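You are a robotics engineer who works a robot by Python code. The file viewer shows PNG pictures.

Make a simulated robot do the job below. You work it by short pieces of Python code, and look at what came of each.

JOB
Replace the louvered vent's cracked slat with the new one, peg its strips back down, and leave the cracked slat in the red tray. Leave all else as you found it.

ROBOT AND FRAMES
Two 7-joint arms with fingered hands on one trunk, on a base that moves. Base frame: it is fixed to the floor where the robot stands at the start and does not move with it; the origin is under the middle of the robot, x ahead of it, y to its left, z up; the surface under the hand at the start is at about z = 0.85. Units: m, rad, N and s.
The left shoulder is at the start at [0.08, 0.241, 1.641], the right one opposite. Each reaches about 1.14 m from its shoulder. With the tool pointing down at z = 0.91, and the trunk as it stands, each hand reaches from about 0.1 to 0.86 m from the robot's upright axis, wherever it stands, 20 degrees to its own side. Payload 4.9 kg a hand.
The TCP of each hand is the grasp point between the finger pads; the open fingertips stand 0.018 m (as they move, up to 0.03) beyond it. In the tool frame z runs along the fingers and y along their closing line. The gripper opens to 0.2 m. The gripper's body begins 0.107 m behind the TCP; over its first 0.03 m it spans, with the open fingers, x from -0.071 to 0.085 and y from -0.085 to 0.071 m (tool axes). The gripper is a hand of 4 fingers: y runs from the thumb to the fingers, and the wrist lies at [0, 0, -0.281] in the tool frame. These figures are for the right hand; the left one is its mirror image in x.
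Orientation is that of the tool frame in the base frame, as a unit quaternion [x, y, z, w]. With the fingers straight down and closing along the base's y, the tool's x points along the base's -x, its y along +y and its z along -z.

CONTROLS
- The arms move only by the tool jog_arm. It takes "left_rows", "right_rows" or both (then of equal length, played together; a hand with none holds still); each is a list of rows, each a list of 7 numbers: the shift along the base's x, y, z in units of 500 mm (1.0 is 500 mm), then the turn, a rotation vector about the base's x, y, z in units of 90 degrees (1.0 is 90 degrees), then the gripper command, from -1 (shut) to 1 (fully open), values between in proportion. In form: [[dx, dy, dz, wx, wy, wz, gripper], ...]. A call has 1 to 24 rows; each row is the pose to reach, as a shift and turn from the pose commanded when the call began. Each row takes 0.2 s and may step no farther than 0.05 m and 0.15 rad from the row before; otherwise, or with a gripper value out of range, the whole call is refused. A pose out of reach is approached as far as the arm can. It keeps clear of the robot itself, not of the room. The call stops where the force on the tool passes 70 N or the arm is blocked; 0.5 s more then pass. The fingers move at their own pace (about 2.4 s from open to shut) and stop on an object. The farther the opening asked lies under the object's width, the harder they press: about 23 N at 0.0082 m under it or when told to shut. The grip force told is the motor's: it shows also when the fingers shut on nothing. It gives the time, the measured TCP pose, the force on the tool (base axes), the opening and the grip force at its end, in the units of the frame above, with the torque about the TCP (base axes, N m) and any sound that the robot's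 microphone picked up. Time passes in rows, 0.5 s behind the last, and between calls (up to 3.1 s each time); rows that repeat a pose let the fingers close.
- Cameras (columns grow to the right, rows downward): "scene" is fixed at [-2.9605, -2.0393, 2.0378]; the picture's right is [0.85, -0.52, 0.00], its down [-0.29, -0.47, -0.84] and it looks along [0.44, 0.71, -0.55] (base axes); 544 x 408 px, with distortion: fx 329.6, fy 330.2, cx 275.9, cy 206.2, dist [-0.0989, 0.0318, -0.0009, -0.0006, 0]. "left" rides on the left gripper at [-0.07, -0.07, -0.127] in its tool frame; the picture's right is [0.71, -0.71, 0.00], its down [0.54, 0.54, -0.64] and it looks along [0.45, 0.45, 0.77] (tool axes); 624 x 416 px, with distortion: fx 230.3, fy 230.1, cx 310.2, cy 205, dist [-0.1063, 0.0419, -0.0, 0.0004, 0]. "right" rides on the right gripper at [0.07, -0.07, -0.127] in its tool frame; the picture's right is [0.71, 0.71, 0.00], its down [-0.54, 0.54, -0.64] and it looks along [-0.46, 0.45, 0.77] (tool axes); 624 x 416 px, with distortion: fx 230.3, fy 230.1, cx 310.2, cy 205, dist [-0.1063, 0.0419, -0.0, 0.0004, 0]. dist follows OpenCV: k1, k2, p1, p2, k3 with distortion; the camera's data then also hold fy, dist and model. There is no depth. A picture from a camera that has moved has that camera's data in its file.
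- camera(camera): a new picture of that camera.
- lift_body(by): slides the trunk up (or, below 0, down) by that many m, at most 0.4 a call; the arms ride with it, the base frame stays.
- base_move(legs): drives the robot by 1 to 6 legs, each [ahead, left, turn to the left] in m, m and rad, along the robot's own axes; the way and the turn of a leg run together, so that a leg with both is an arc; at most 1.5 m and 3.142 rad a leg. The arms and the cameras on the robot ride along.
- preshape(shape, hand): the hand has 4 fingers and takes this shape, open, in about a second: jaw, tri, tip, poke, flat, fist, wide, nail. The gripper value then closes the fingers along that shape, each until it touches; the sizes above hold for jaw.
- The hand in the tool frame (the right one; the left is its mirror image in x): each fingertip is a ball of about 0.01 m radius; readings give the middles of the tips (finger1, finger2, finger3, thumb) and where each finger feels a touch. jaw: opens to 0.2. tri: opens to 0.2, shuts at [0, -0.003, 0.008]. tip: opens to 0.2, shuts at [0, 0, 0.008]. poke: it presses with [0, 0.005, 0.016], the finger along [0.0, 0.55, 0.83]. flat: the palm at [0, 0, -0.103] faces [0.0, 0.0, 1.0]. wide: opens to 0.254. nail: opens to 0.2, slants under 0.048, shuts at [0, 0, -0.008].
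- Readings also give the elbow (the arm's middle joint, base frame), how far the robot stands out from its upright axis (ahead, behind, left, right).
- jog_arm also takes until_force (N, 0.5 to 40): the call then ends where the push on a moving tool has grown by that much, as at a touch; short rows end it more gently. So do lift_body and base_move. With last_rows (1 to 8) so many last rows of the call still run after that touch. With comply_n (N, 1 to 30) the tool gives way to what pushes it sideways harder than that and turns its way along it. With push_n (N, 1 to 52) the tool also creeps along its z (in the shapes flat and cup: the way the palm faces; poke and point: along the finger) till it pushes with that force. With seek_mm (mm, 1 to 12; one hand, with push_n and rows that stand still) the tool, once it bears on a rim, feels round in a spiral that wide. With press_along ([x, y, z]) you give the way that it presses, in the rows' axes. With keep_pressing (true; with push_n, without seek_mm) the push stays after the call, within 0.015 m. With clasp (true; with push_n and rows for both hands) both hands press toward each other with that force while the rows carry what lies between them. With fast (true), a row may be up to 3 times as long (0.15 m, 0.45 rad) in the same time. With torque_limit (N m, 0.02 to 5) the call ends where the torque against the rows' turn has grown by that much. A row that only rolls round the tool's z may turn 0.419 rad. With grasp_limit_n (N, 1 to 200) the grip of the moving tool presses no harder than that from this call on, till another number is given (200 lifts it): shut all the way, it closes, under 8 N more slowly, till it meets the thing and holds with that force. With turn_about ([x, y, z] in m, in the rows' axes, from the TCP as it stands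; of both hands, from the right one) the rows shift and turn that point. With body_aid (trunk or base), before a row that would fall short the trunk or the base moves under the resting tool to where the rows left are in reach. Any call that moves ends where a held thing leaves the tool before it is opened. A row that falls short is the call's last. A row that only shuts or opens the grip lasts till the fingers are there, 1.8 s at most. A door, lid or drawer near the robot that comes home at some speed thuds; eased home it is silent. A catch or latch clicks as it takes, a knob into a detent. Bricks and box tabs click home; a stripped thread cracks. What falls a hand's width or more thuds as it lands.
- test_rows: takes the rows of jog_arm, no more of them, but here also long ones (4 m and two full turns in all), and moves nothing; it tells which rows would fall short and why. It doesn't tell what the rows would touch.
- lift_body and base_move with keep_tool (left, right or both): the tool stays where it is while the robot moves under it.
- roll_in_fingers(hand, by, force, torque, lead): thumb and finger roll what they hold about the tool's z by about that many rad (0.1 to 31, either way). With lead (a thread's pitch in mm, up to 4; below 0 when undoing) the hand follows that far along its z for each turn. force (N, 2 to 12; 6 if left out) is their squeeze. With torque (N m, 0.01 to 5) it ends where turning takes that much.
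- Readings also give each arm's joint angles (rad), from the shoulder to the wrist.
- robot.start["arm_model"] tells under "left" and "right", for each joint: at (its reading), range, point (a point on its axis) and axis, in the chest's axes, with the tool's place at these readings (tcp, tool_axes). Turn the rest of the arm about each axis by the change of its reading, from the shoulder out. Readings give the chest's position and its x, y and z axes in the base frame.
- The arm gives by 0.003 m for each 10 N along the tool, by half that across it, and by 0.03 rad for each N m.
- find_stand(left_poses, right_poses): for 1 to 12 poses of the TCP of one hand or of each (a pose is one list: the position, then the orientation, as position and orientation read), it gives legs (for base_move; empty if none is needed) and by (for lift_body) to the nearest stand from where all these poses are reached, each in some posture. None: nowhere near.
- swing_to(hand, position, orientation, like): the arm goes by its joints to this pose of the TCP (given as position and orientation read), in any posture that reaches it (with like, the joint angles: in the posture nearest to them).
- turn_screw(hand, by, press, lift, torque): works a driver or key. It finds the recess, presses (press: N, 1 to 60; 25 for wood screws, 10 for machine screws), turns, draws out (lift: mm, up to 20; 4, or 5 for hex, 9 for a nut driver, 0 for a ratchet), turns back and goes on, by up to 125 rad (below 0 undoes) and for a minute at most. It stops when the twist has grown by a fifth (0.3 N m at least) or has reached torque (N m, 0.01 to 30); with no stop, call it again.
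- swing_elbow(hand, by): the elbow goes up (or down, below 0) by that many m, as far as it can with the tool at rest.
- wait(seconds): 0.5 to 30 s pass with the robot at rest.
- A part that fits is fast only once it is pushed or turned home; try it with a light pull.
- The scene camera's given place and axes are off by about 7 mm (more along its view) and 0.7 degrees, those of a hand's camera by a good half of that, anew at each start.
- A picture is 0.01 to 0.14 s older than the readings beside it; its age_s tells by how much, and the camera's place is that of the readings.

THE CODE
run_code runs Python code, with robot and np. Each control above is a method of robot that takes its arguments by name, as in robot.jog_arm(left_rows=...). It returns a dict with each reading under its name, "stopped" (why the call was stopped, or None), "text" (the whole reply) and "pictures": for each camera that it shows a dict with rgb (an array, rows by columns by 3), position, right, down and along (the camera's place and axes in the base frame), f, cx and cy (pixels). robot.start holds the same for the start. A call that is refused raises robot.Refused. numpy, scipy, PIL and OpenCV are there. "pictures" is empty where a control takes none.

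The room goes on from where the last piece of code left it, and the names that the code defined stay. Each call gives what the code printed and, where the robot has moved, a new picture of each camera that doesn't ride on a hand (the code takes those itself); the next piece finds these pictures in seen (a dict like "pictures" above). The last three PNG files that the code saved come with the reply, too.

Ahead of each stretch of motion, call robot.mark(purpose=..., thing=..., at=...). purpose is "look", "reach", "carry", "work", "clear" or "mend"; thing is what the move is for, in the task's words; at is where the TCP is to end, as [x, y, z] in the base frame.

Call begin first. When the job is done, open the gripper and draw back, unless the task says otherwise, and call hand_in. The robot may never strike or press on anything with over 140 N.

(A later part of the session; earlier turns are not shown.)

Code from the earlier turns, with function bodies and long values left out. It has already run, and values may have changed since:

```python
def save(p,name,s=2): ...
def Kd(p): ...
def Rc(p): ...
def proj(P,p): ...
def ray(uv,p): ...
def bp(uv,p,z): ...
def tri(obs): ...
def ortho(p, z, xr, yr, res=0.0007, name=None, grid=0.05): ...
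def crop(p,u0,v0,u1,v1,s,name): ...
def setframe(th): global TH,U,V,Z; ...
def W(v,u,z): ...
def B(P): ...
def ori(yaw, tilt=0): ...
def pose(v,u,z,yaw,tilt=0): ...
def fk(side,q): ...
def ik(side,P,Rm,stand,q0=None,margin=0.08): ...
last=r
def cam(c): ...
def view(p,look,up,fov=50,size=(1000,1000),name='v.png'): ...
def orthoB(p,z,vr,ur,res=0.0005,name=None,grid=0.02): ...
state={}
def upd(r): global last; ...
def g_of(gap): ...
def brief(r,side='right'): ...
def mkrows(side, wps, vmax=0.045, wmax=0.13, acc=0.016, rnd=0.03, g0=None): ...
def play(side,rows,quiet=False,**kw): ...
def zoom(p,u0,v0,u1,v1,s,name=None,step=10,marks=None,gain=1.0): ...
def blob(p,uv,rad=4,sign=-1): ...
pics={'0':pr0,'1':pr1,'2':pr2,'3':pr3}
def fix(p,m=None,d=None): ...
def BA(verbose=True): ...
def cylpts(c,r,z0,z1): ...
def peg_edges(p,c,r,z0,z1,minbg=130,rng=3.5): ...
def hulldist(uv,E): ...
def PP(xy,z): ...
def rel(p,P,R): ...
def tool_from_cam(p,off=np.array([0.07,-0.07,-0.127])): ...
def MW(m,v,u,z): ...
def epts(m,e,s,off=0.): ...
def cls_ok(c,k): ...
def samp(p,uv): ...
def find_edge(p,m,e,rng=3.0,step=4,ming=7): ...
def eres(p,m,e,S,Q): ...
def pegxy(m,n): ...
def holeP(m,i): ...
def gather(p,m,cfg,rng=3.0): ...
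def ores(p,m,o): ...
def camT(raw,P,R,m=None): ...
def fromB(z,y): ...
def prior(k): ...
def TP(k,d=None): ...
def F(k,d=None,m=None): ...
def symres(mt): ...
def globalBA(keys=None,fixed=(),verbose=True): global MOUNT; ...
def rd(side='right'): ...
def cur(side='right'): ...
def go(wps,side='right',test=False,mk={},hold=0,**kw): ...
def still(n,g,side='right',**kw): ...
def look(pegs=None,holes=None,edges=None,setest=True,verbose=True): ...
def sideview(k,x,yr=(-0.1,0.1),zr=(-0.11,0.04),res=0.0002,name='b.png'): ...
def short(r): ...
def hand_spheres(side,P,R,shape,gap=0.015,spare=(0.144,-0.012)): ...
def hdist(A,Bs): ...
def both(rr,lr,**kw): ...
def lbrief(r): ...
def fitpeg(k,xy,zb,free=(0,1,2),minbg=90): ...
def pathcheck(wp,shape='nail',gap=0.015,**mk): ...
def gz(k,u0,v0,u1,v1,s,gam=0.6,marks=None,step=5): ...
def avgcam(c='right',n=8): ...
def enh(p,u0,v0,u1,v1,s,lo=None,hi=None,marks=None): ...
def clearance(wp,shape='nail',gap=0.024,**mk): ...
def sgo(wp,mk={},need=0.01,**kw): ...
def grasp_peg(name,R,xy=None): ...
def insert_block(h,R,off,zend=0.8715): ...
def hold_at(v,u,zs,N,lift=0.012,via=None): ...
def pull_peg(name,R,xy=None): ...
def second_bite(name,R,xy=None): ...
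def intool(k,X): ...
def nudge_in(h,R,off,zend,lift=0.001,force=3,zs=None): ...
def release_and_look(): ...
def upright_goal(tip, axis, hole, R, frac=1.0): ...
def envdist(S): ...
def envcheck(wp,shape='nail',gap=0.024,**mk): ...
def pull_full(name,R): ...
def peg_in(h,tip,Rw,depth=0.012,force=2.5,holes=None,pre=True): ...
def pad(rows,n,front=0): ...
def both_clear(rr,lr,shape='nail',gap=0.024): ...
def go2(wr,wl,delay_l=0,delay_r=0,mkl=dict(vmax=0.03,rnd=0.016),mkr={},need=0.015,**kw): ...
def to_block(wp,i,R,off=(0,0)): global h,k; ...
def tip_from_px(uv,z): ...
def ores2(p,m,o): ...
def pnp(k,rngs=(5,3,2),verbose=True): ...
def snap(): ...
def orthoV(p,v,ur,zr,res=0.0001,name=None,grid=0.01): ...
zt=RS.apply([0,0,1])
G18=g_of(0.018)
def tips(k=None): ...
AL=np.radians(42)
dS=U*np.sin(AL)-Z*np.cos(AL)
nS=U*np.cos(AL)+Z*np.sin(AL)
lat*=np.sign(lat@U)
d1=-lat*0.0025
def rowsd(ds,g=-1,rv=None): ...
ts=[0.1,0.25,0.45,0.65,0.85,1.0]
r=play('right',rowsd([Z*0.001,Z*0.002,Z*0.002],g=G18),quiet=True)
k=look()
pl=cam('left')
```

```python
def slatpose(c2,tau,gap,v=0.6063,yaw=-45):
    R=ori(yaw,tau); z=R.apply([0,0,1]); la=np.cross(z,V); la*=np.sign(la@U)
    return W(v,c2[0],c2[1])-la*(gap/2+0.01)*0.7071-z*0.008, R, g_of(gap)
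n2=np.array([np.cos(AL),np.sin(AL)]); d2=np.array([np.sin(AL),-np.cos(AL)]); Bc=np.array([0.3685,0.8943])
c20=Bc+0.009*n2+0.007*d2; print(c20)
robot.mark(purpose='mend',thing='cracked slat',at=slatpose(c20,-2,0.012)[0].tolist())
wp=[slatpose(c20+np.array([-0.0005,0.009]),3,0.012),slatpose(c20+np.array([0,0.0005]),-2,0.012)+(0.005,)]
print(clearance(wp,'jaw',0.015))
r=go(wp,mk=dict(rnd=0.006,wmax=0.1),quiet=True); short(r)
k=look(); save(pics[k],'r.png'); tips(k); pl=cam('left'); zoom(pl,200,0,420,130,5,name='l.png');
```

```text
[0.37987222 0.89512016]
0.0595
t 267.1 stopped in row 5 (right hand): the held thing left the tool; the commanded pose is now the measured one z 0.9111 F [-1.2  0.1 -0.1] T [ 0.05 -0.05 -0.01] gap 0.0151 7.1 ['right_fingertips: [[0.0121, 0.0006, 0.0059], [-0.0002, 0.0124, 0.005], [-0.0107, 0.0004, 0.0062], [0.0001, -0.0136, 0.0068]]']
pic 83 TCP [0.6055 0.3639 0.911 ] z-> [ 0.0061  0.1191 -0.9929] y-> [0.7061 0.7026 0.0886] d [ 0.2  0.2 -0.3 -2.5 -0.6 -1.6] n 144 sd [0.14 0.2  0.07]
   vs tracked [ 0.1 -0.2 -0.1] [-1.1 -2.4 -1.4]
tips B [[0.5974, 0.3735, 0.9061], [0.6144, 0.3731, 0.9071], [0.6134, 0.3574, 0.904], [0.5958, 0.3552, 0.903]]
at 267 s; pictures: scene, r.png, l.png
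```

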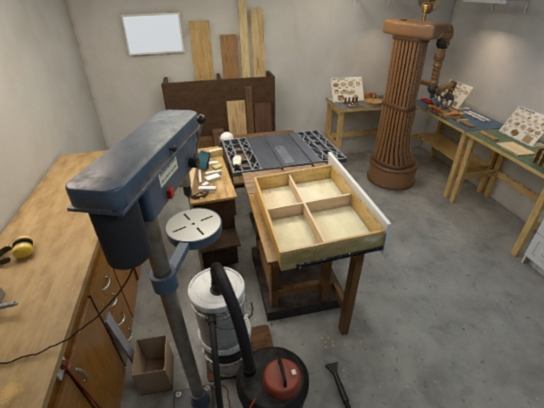

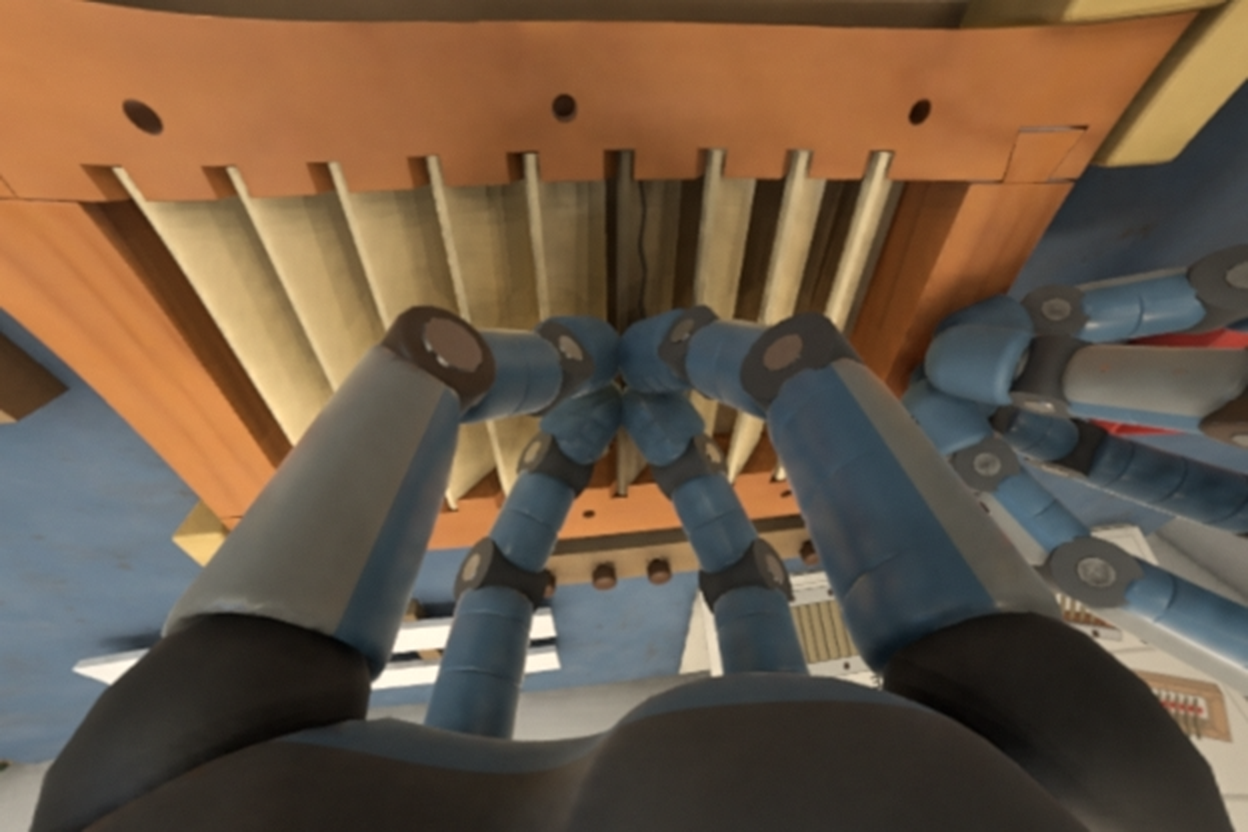

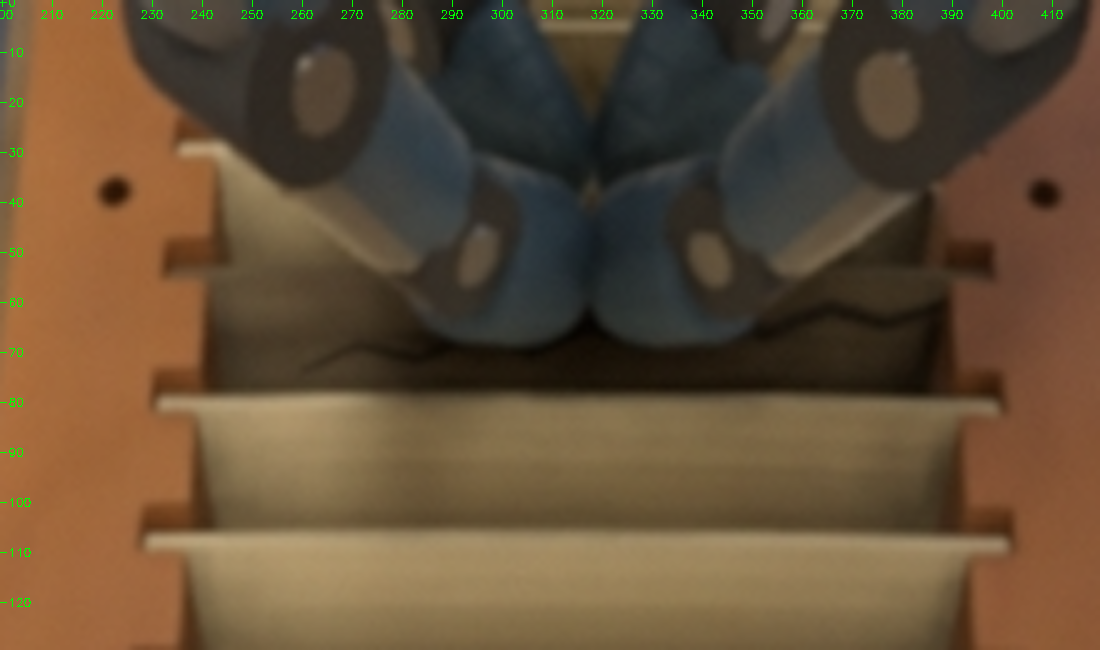

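```python
GP=0.016; TD=-6
state['rightg']=g_of(GP)
r=go([slatpose(c20+np.array([-0.001,0.009]),TD,GP)],mk=dict(wmax=0.08),quiet=True,hold=1); short(r)
k=look(); tips(k)
if not r['stopped'] and last['right_finger_force']<1:
    r=go([slatpose(c20+np.array([0,0.0]),TD,GP)+(0.004,)],quiet=True); short(r)
    k=look(); save(pics[k],'r.png'); tips(k); pl=cam('left'); zoom(pl,200,0,420,130,5,name='l.png');
```

```text
t 268.9 None z 0.9146 F [-0.3 -0.2  0. ] T [-0.01 -0.01 -0.03] gap 0.0161 0.0 ['right_fingertips: [[0.0179, -0.0002, 0.0081], [0.0005, 0.0177, 0.0075], [-0.0176, 0.0, 0.0079], [-0.0002, -0.0184, 0.0077]]']
pic 84 TCP [0.607  0.3668 0.9147] z-> [ 5.000e-04 -1.026e-01 -9.947e-01] y-> [ 0.7072  0.7033 -0.0722] d [-0.   0.2  0.1 -0.6  1.1 -0.2] n 112 sd [0.55 0.27 0.12]
   vs tracked [ 0.7 -0.2  1.3] [ 1.9 -0.5 -0.1]
tips B [[0.5942, 0.3784, 0.9054], [0.6191, 0.3788, 0.9059], [0.6194, 0.3536, 0.9081], [0.5941, 0.3529, 0.9084]]
t 270.1 None z 0.9052 F [1.  3.1 5.1] T [ 0.13 -0.02 -0.02] gap 0.0162 0.0 ['right_fingertips: [[0.0172, 0.0008, 0.0079], [0.0009, 0.0185, 0.0074], [-0.0176, 0.0, 0.0079], [-0.0002, -0.0184, 0.0077]]', 'right_touch: [[0.0158, -0.0039, 0.0182], [-0.0053, 0.0156, 0.019], -, -]']
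pic 85 TCP [0.6063 0.3693 0.9059] z-> [ 4.00e-04 -9.98e-02 -9.95e-01] y-> [ 0.707   0.7037 -0.0703] d [0.6 0.5 0.4 0.2 0.  0.8] n 124 sd [0.45 0.27 0.11]
   vs tracked [0.  1.2 1.5] [ 4.7 -0.4  0.2]
tips B [[0.5947, 0.3811, 0.8968], [0.6188, 0.3822, 0.8972], [0.6188, 0.3561, 0.8993], [0.5935, 0.3554, 0.8996]]
at 270 s; pictures: scene, r.png, l.png
```

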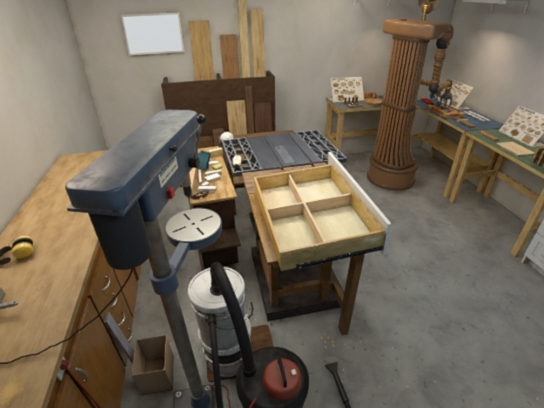

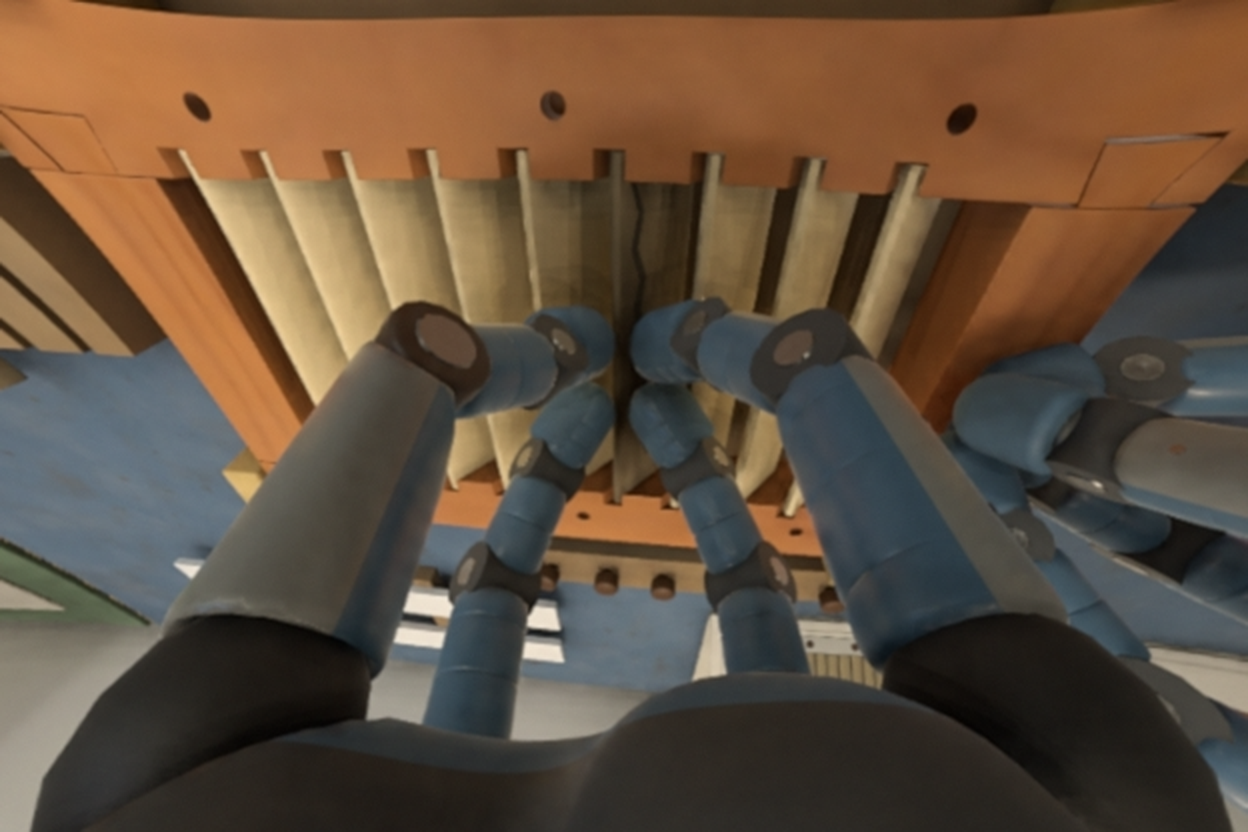

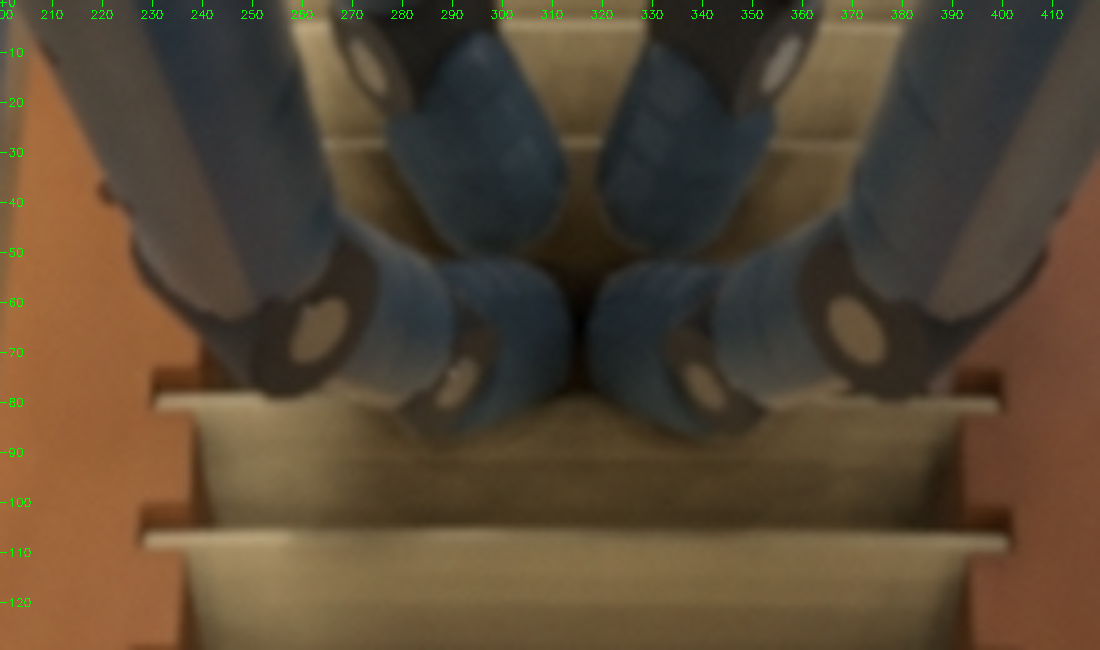

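```python
robot.mark(purpose='work',thing='cracked slat',at=(cur()[0]-dS*0.012).tolist())
ts=[0.15,0.45,0.75,1.0]
r=play('right',rowsd([-dS*0.012*t for t in ts],g=g_of(GP)),quiet=True,push_n=4,press_along=(-nS).tolist()); short(r)
k=look(); save(pics[k],'r.png'); tips(k); pl=cam('left'); zoom(pl,200,0,420,130,5,name='l.png');
```

```text
t 271.4 None z 0.9138 F [-1.2 -1.5  0.3] T [ 0.03  0.03 -0.02] gap 0.0159 0.1 ['right_fingertips: [[0.0181, -0.0002, 0.0094], [-0.0018, 0.018, 0.0083], [-0.0176, 0.0, 0.0079], [-0.0002, -0.0184, 0.0077]]', 'right_touch: [[0.0158, -0.0049, 0.0203], -, -, -]']
pic 86 TCP [0.6059 0.3618 0.9144] z-> [-9.000e-04 -1.040e-01 -9.946e-01] y-> [ 0.7065  0.7038 -0.0742] d [ 0.1  0.6 -0.2  0.2  1.   0.1] n 112 sd [0.33 0.27 0.11]
   vs tracked [-0.4 -7.5  8.4] [-4.2  1.4  0.5]
tips B [[0.593, 0.3734, 0.9037], [0.6199, 0.3723, 0.9049], [0.6184, 0.3486, 0.9078], [0.5931, 0.3479, 0.9081]]
at 271 s; pictures: scene, r.png, l.png
```

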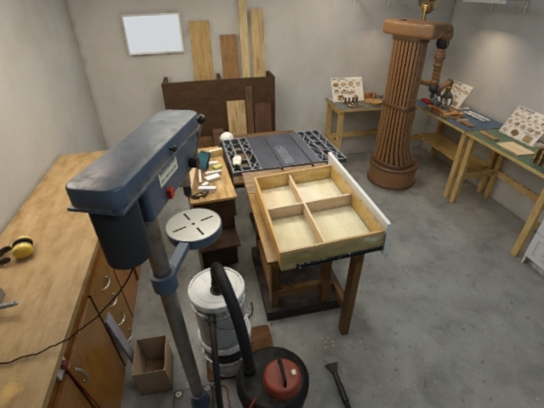

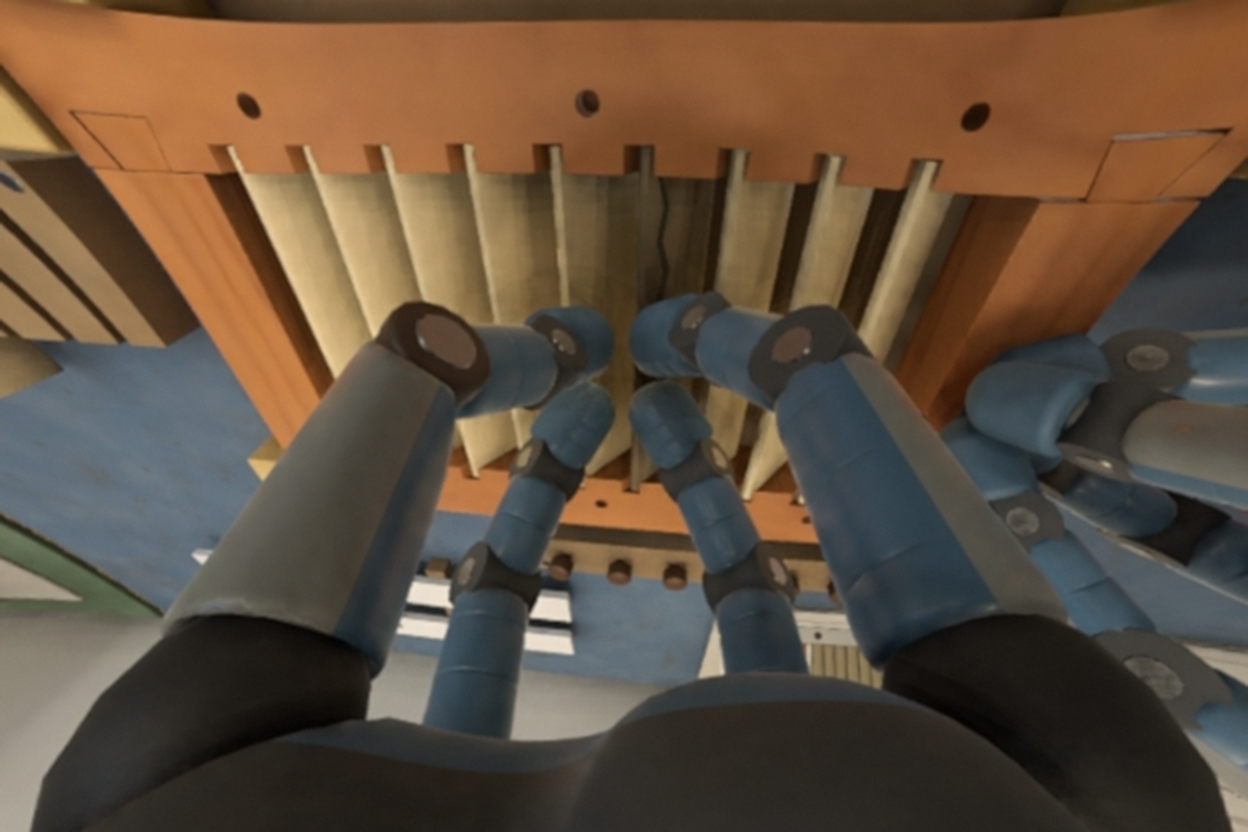

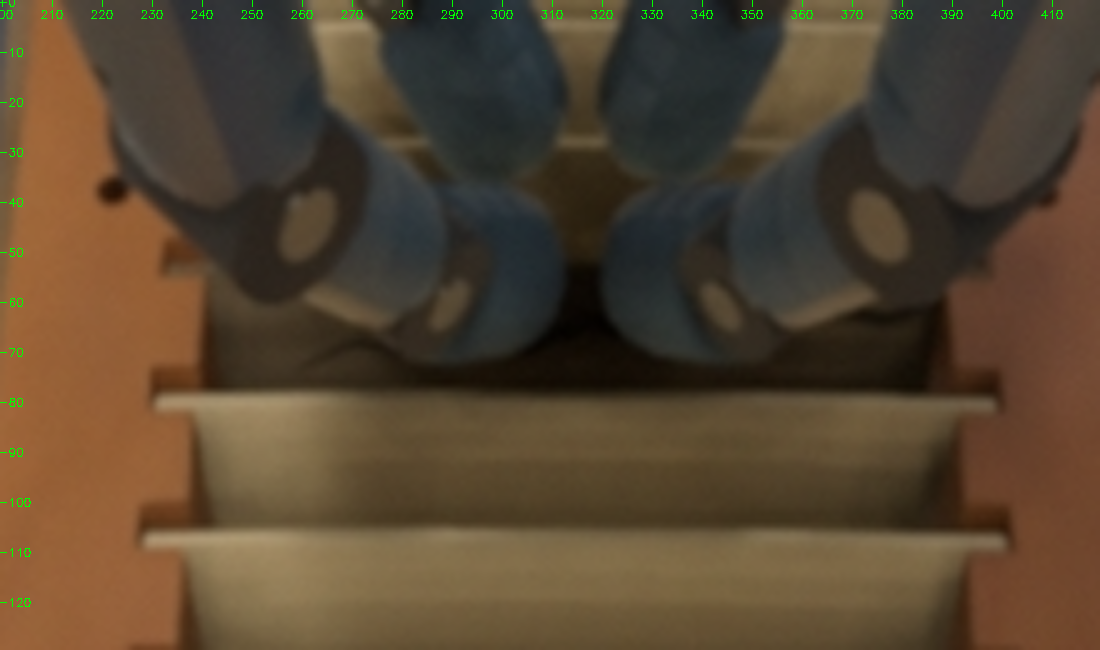

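```python
def tippose(c2,tau,gap,v=0.6063):
    R=ori(0,tau); z=R.apply([0,0,1]); la=R.apply([0,1,0])
    return W(v,c2[0],c2[1])-la*(gap/2+0.01)-z*0.008, R, g_of(gap)
SLn=hand_spheres('left',*rd('left'),'jaw',0.0)
Pp=W(0.6063,0.335,0.94)
for yw in (-45,-30,-15,0): print(yw,hdist(hand_spheres('right',Pp,ori(yw,4),'tip',0.2),SLn)[0], envdist(hand_spheres('right',Pp,ori(yw,4),'tip',0.2)))
c21=Bc+0.0095*n2+0.0045*d2; print(c21)
Pg,Rg,gg=tippose(c21,8,0.003); print(B(Pg),hdist(hand_spheres('right',Pg,Rg,'tip',0.003),SLn)[0], envdist(hand_spheres('right',Pg,Rg,'tip',0.003)))
go([(Pp,ori(-30,2),0),(Pg,Rg,gg)],test=True)
```

```text
-45 0.0754 {'blkF1': np.float64(0.06614827672939684), 'blkF1b': np.float64(0.09895136675889907), 'blkF0': np.float64(0.03363781213522049), 'blkF0b': np.float64(0.05373316448774318), 'vent': np.float64(0.013843032555762979), 'pegblock': np.float64(0.0937474813355563), 'base': np.float64(0.054143032555762985), 'bench': np.float64(0.064143032555763), 'card': np.float64(0.1825727309117841)}
-30 0.0497 {'blkF1': np.float64(0.06527536478884348), 'blkF1b': np.float64(0.08462037693811775), 'blkF0': np.float64(0.04846361989384555), 'blkF0b': np.float64(0.07866515490257013), 'vent': np.float64(0.012634701858770424), 'pegblock': np.float64(0.07458207424464727), 'base': np.float64(0.05293470185877043), 'bench': np.float64(0.06293470185877044), 'card': np.float64(0.20160021309938672)}
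-15 0.0305 {'blkF1': np.float64(0.07941323278465322), 'blkF1b': np.float64(0.08344588020043531), 'blkF0': np.float64(0.07436181089310503), 'blkF0b': np.float64(0.09853600130476638), 'vent': np.float64(0.011875113428028005), 'pegblock': np.float64(0.06566454542931696), 'base': np.float64(0.05217511342802801), 'bench': np.float64(0.06217511342802802), 'card': np.float64(0.18742889304245833)}
0 0.0267 {'blkF1': np.float64(0.10247463259778544), 'blkF1b': np.float64(0.09617832540574636), 'blkF0': np.float64(0.09336048265516853), 'blkF0b': np.float64(0.07272606483334865), 'vent': np.float64(0.011616031959811712), 'pegblock': np.float64(0.0651179114918908), 'base': np.float64(0.05191603195981172), 'bench': np.float64(0.061916031959811726), 'card': np.float64(0.16183567282709152)}
[0.37857096 0.89731259]
[0.6063     0.3660695  0.90363424] 0.0655 {'blkF1': np.float64(0.09645629232083798), 'blkF1b': np.float64(0.1284839196999869), 'blkF0': np.float64(0.1279366663367757), 'blkF0b': np.float64(0.13788696286710692), 'vent': np.float64(-0.0125), 'pegblock': np.float64(0.03676085665208001), 'base': np.float64(0.021750780824639392), 'bench': np.float64(0.031750780824639405), 'card': np.float64(0.13024721308596518)}
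9 rows every row is in reach
at 271 s; pictures: scene
```

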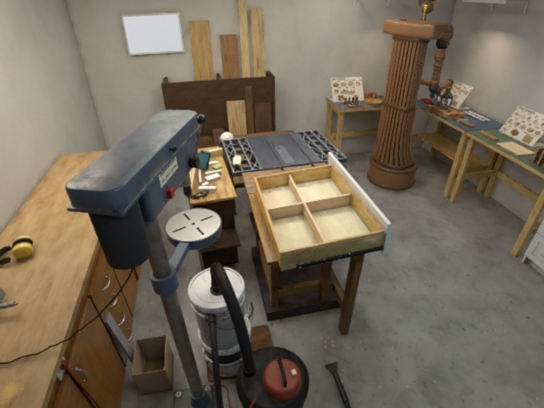

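```python
robot.mark(purpose='mend',thing='cracked slat',at=Pg.tolist())
Pp=W(0.6063,0.338,0.943)
r=go([(Pp,ori(-28,0),g_of(0.03))],quiet=True); short(r)
r=upd(robot.preshape(shape='tip',hand='right')); short(r)
G3=g_of(0.003); state['rightg']=G3
zg=Rg.apply([0,0,1])
r=go([(W(0.6063,0.345,0.94),ori(0,5),G3)],mk=dict(wmax=0.07),quiet=True); short(r)
if last['right_finger_gap']<0.08 and not r['stopped']:
    r=go([(Pg-zg*0.016,Rg,G3,0.006)],quiet=True); short(r)
    k=look(); save(pics[k],'r.png'); tips(k); pl=cam('left'); zoom(pl,200,0,420,130,5,name='l.png');
```

```text
t 272.9 None z 0.9408 F [0.2 0.8 0. ] T [-0.02 -0.02 -0.02] gap 0.0305 0.1 ['right_fingertips: [[0.0245, -0.0002, 0.0083], [0.0001, 0.0236, 0.0083], [-0.0245, 0.0008, 0.0085], [0.0, -0.0249, 0.0086]]']
t 273.8 None z 0.941 F [ 0.3  0.4 -0.3] T [ 0.01 -0.02 -0.03] gap 0.1904 0.2 ['right_fingertips: [[0.1436, 0.0005, -0.0109], [-0.0003, 0.1083, 0.0084], [-0.1433, -0.0008, -0.0107], [0.0001, -0.107, 0.0101]]']
t 276.3 None z 0.9381 F [-0.3 -0.2  0.5] T [-0.    0.01  0.  ] gap 0.1485 0.0 ['right_fingertips: [[0.1438, 0.0004, -0.0122], [0.0008, 0.08, 0.0078], [-0.1451, 0.0, -0.0123], [0.0001, -0.0847, 0.0082]]']
at 276 s; pictures: scene
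```

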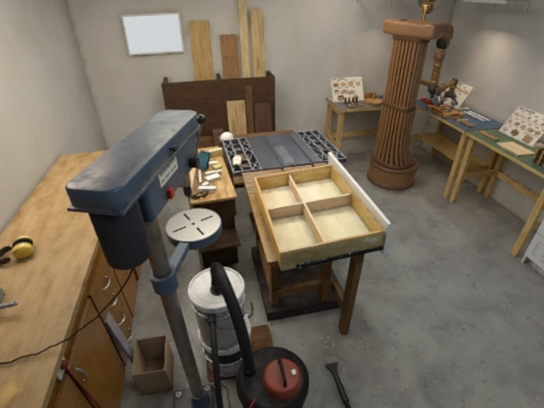

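```python
r=still(2,g_of(0.014),quiet=True,grasp_limit_n=200); short(r)
if last['right_finger_gap']<0.05:
    state['rightg']=G3
    r=go([(Pg-zg*0.016,Rg,G3,0.008)],quiet=True); short(r)
    k=look(); save(pics[k],'r.png'); tips(k); pl=cam('left'); zoom(pl,200,0,420,130,5,name='l.png');
```

```text
t 280.7 None z 0.9382 F [-0.2 -0.1 -0. ] T [ 0.01 -0.03 -0.01] gap 0.0138 0.1 ['right_fingertips: [[0.1386, 0.0001, -0.007], [0.0002, 0.0107, 0.0049], [-0.1408, 0.0001, -0.0094], [0.0008, -0.014, 0.0064]]']
t 282.0 None z 0.9179 F [-0.4 -0.9 -0.1] T [ 0.02 -0.02 -0.01] gap 0.0 23.9 ['right_fingertips: [[0.1347, 0.0002, -0.004], [0.0001, 0.0069, 0.0083], [-0.1353, 0.0002, -0.0046], [-0.0001, -0.006, 0.0084]]']
pic 87 TCP [0.6075 0.361  0.9189] z-> [ 2.000e-04  1.338e-01 -9.910e-01] y-> [-0.0023  0.991   0.1338] d [ 0.5  1.5  0.9  0.2 -0.7  1. ] n 91 sd [0.26 0.24 0.14]
   vs tracked [ 1.2 -2.9 -0.6] [-5.5 -0.5  2.3]
tips B [[0.4728, 0.3603, 0.9228], [0.6074, 0.3689, 0.9116], [0.7428, 0.3609, 0.9236], [0.6076, 0.3561, 0.9098]]
at 284 s; pictures: scene, r.png, l.png
```

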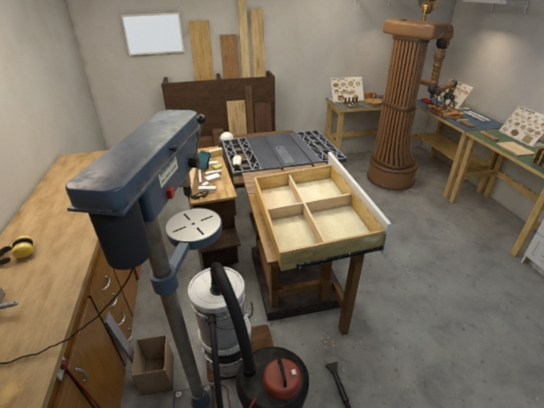

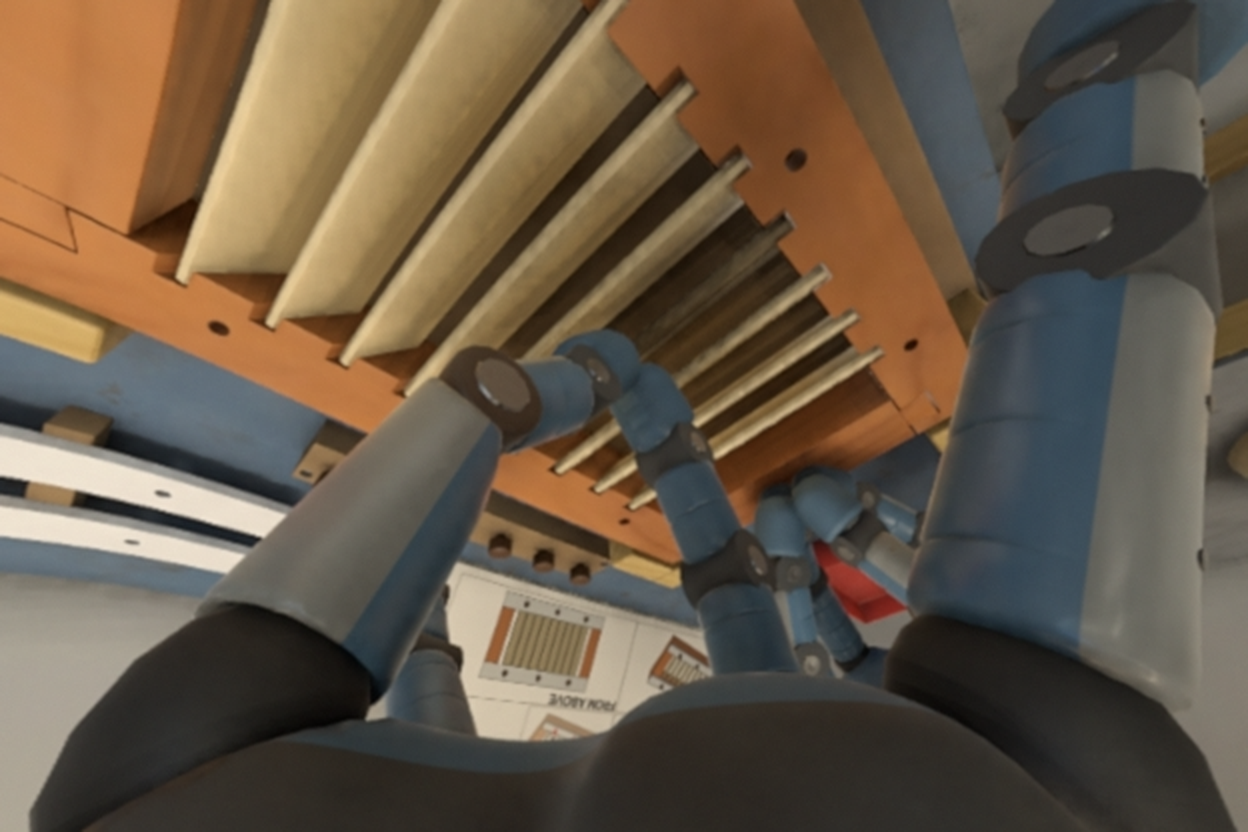

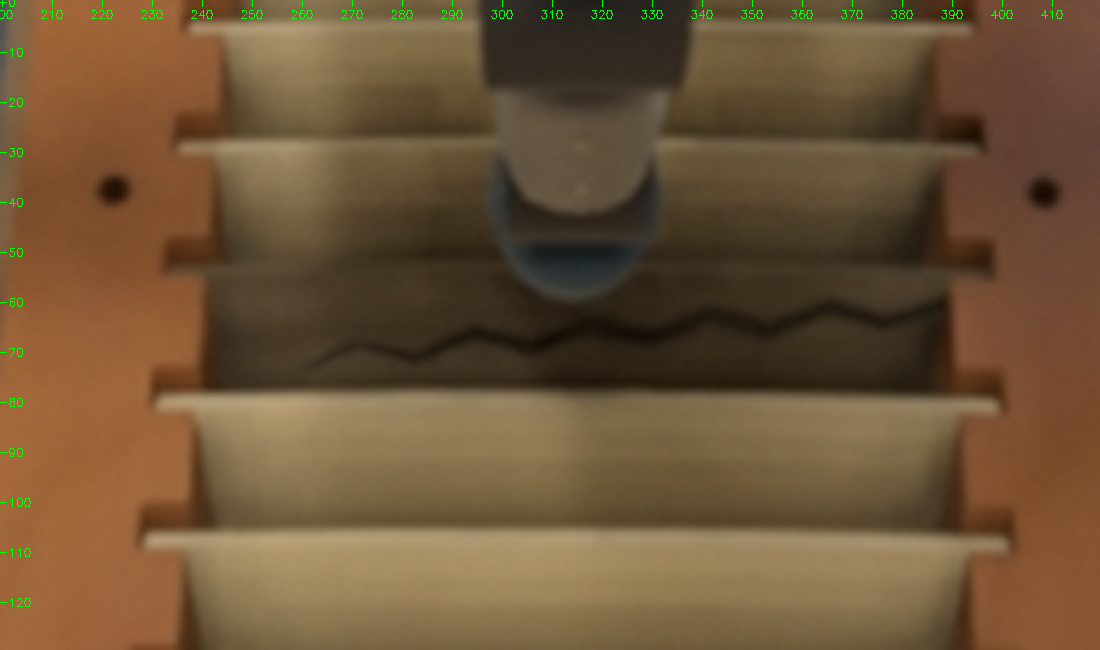

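```python
G7=g_of(0.007); state['rightg']=G7
Pg=W(0.6063,0.3667,0.9030); Rg=ori(0,9); zg=Rg.apply([0,0,1])
r=go([(Pg-zg*0.008,Rg,G7,0.003)],quiet=True,grasp_limit_n=200); short(r)
k=look(); tips(k)
if last['right_finger_force']<1 and not r['stopped']:
    r=go([(Pg-zg*0.001,Rg,G7,0.003)],quiet=True); short(r)
    k=look(); save(pics[k],'r.png'); tips(k); pl=cam('left'); zoom(pl,200,0,420,130,5,name='l.png');
```

```text
t 287.2 None z 0.9099 F [1.  0.5 1.1] T [ 0.   -0.01 -0.01] gap 0.007 0.1 ['right_fingertips: [[0.1457, -0.0004, -0.0137], [0.0005, 0.0128, 0.0083], [-0.1461, -0.0006, -0.0144], [0.0, -0.0127, 0.0081]]']
pic 88 TCP [0.604  0.3667 0.9101] z-> [-0.0037  0.1544 -0.988 ] y-> [-7.000e-04  9.880e-01  1.544e-01] d [-0.1  0.9  0.1 -1.2  1.2 -0.3] n 87 sd [0.27 0.25 0.16]
   vs tracked [-2.3  1.2 -0.8] [-2.   3.5  1.3]
tips B [[0.4584, 0.364, 0.9241], [0.6035, 0.3806, 0.9039], [0.7502, 0.364, 0.9237], [0.604, 0.3554, 0.9001]]
t 288.2 None z 0.9033 F [-0.1  0.4  0.3] T [-0.01  0.01  0.01] gap 0.0068 0.1 ['right_fingertips: [[0.1457, -0.0004, -0.0137], [0.0005, 0.0128, 0.0083], [-0.1461, -0.0006, -0.0144], [0.0, -0.0127, 0.0081]]', 'right_touch: [-, -, -, [0.0002, -0.0241, 0.0076]]']
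pic 89 TCP [0.6067 0.3667 0.9039] z-> [-0.0035  0.1555 -0.9878] y-> [-5.000e-04  9.878e-01  1.555e-01] d [-0.4  0.8  0.2 -1.7  1.1  0.4] n 84 sd [0.28 0.25 0.16]
   vs tracked [ 0.4  0.2 -0.1] [-1.   3.4  1. ]
tips B [[0.461, 0.3641, 0.9179], [0.6061, 0.3807, 0.8977], [0.7528, 0.3641, 0.9175], [0.6066, 0.3555, 0.8939]]
at 288 s; pictures: scene, r.png, l.png
```

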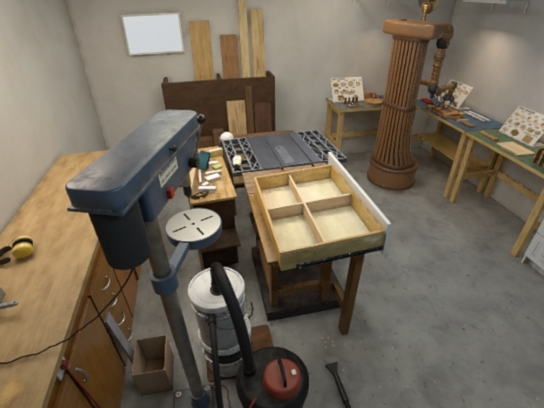

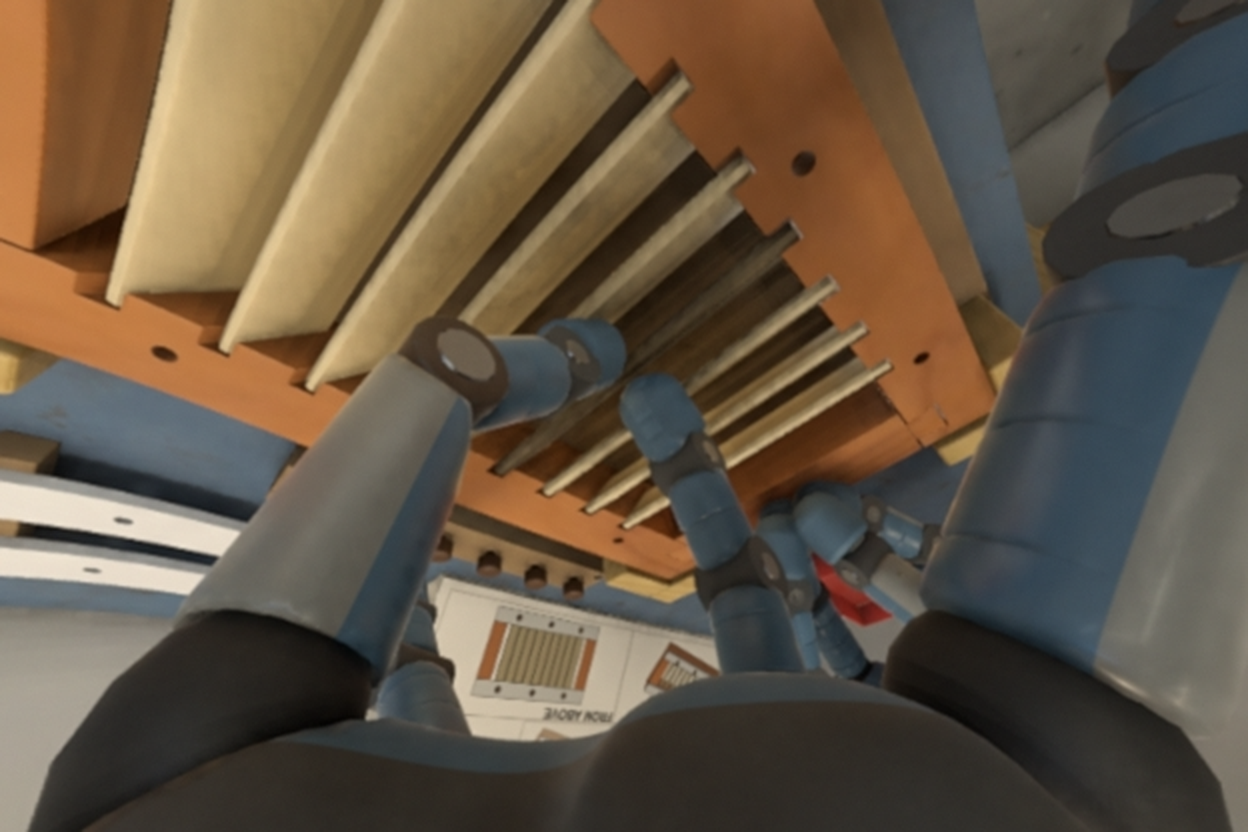

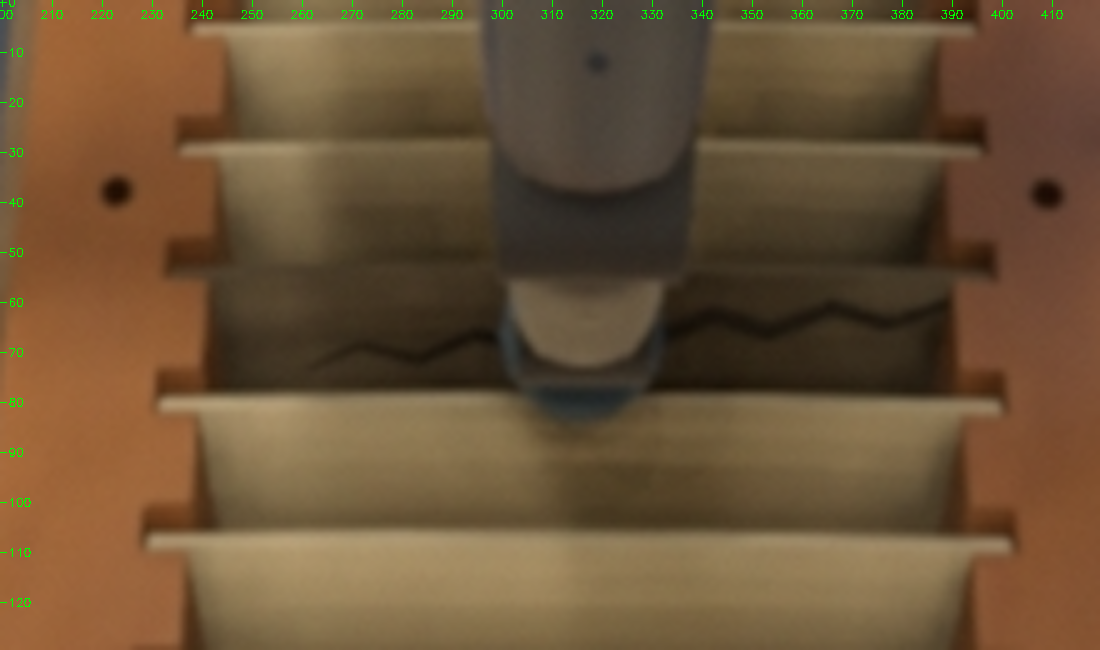

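```python
robot.mark(purpose='work',thing='cracked slat',at=(cur()[0]+dS*0.002).tolist())
r=play('right',rowsd([dS*0.0015,dS*0.003],g=G7),quiet=True); short(r)
k=look(); tips(k)
r=still(3,-1,quiet=True,grasp_limit_n=4); short(r)
k=look(); save(pics[k],'r.png'); tips(k); pl=cam('left'); zoom(pl,200,0,420,130,5,name='l.png');
```

```text
t 289.1 None z 0.902 F [ 0.8 -0.7  1.9] T [-0.02 -0.02  0.01] gap 0.0065 0.0 ['right_fingertips: [[0.1457, -0.0004, -0.0137], [0.0005, 0.0128, 0.0083], [-0.1461, -0.0006, -0.0144], [0.0, -0.0127, 0.0081]]', 'right_touch: [-, [-0.0004, 0.0223, 0.0128], -, [0.0003, -0.0125, 0.0095]]']
pic 90 TCP [0.6067 0.3685 0.9024] z-> [-0.0036  0.154  -0.9881] y-> [-7.000e-04  9.881e-01  1.540e-01] d [ 0.2  0.7  0.3 -0.5  1.2 -1. ] n 84 sd [0.29 0.25 0.15]
   vs tracked [ 0.1  1.8 -1.5] [-1.5  0.1  0.2]
tips B [[0.4611, 0.3658, 0.9164], [0.6062, 0.3824, 0.8962], [0.7529, 0.3659, 0.9161], [0.6067, 0.3572, 0.8925]]
t 290.6 None z 0.9016 F [-0.3 -0.9  2. ] T [-0.03 -0.01  0.03] gap 0.0031 3.7 ['right_fingertips: [[0.1307, 0.0002, -0.0016], [0.0004, 0.0099, 0.0088], [-0.1282, -0.0002, -0.0005], [0.0011, -0.0124, 0.0077]]', 'right_touch: [-, [-0.0001, 0.0018, 0.0117], -, [-0.0003, -0.0044, 0.0087]]']
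pic 91 TCP [0.6068 0.3682 0.902 ] z-> [-0.0038  0.1549 -0.9879] y-> [1.000e-04 9.879e-01 1.549e-01] d [ 0.6  1.   0.  -0.3  1.4 -0.3] n 83 sd [0.42 0.27 0.15]
   vs tracked [ 0.1 -0.3 -0.4] [ 0.9  0.3 -0.8]
tips B [[0.4762, 0.3681, 0.9041], [0.6064, 0.3793, 0.8949], [0.735, 0.368, 0.902], [0.6057, 0.3571, 0.8925]]
at 291 s; pictures: scene, r.png, l.png
```

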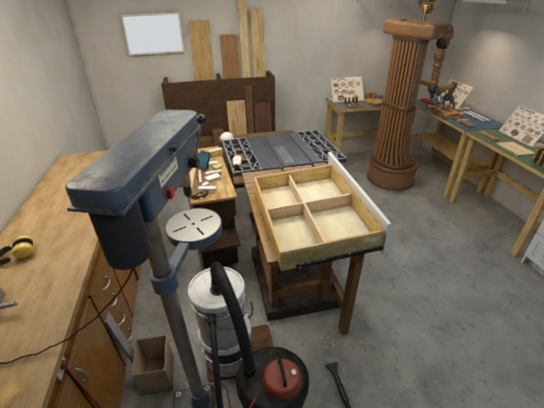

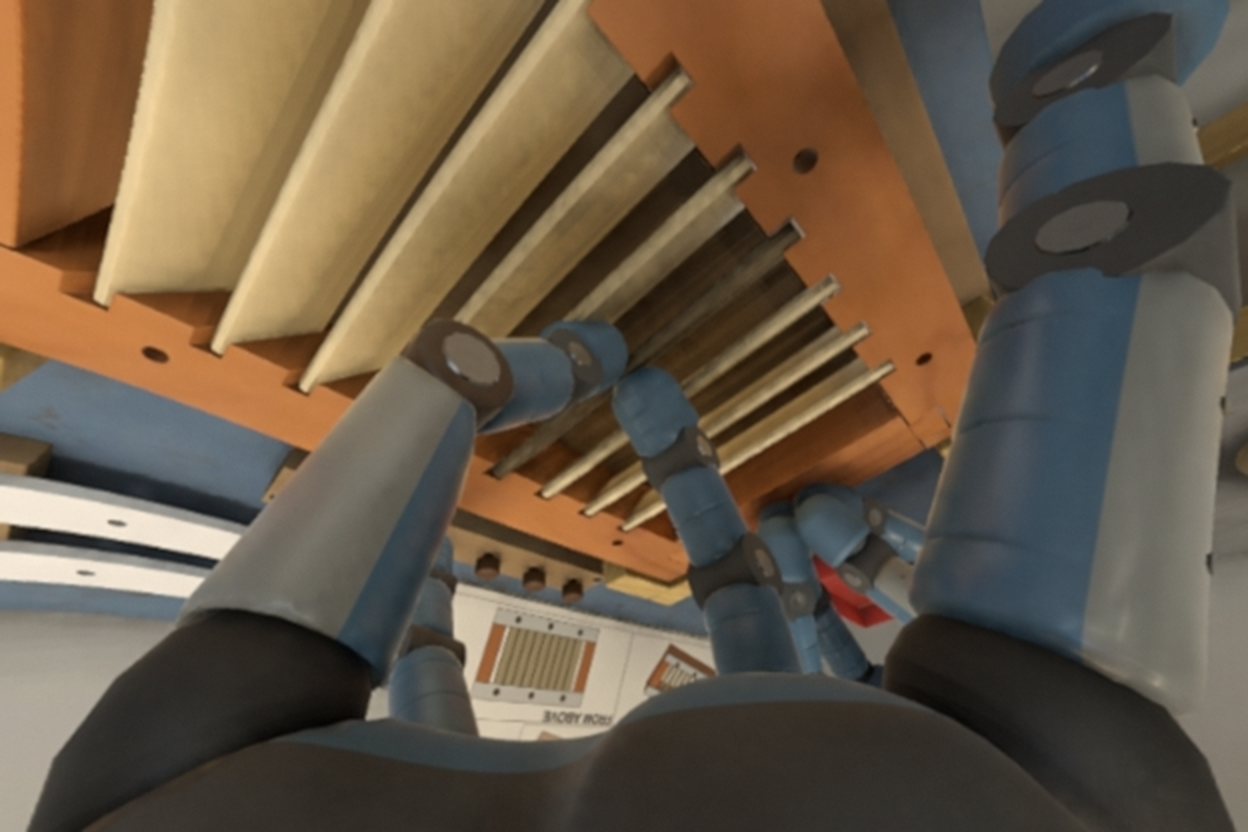

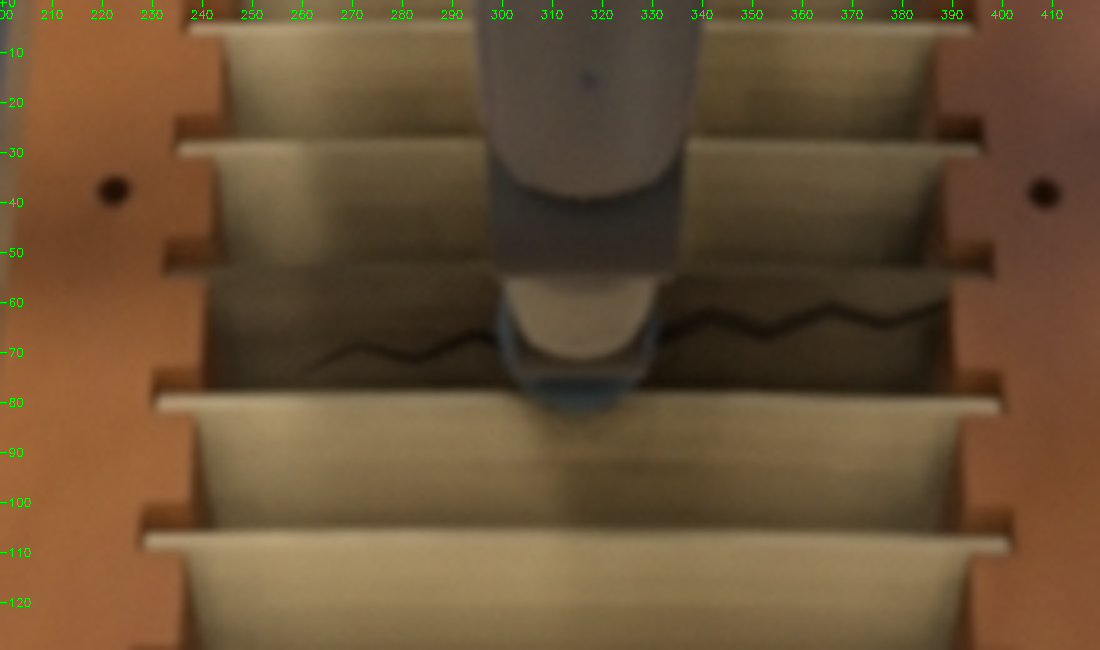

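```python
ts=[0.15,0.4,0.7,1.0]
r=play('right',rowsd([-dS*0.013*t-nS*0.0005*t for t in ts]),quiet=True); short(r)
k=look(); save(pics[k],'r.png'); tips(k); pl=cam('left'); zoom(pl,200,0,420,130,5,name='l.png');
```

```text
t 291.9 stopped in row 4 (right hand): the held thing left the tool; the commanded pose is now the measured one z 0.9092 F [-0.8 -0.1  0.6] T [0.01 0.03 0.04] gap 0.0024 4.6 ['right_fingertips: [[0.126, -0.0004, 0.0009], [0.0002, 0.0066, 0.006], [-0.1262, -0.0007, 0.0013], [-0.0003, -0.0092, 0.0072]]']
pic 92 TCP [0.6064 0.3622 0.9094] z-> [-0.0044  0.1551 -0.9879] y-> [-2.000e-04  9.879e-01  1.551e-01] d [ 0.2  0.7  0.3 -0.4  1.5  0.1] n 81 sd [0.45 0.26 0.17]
   vs tracked [-0.4 -6.   7.4] [0.2 0.5 0.4]
tips B [[0.4804, 0.3618, 0.909], [0.6062, 0.3696, 0.9045], [0.7326, 0.3618, 0.9075], [0.6067, 0.3542, 0.9009]]
at 292 s; pictures: scene, r.png, l.png
```

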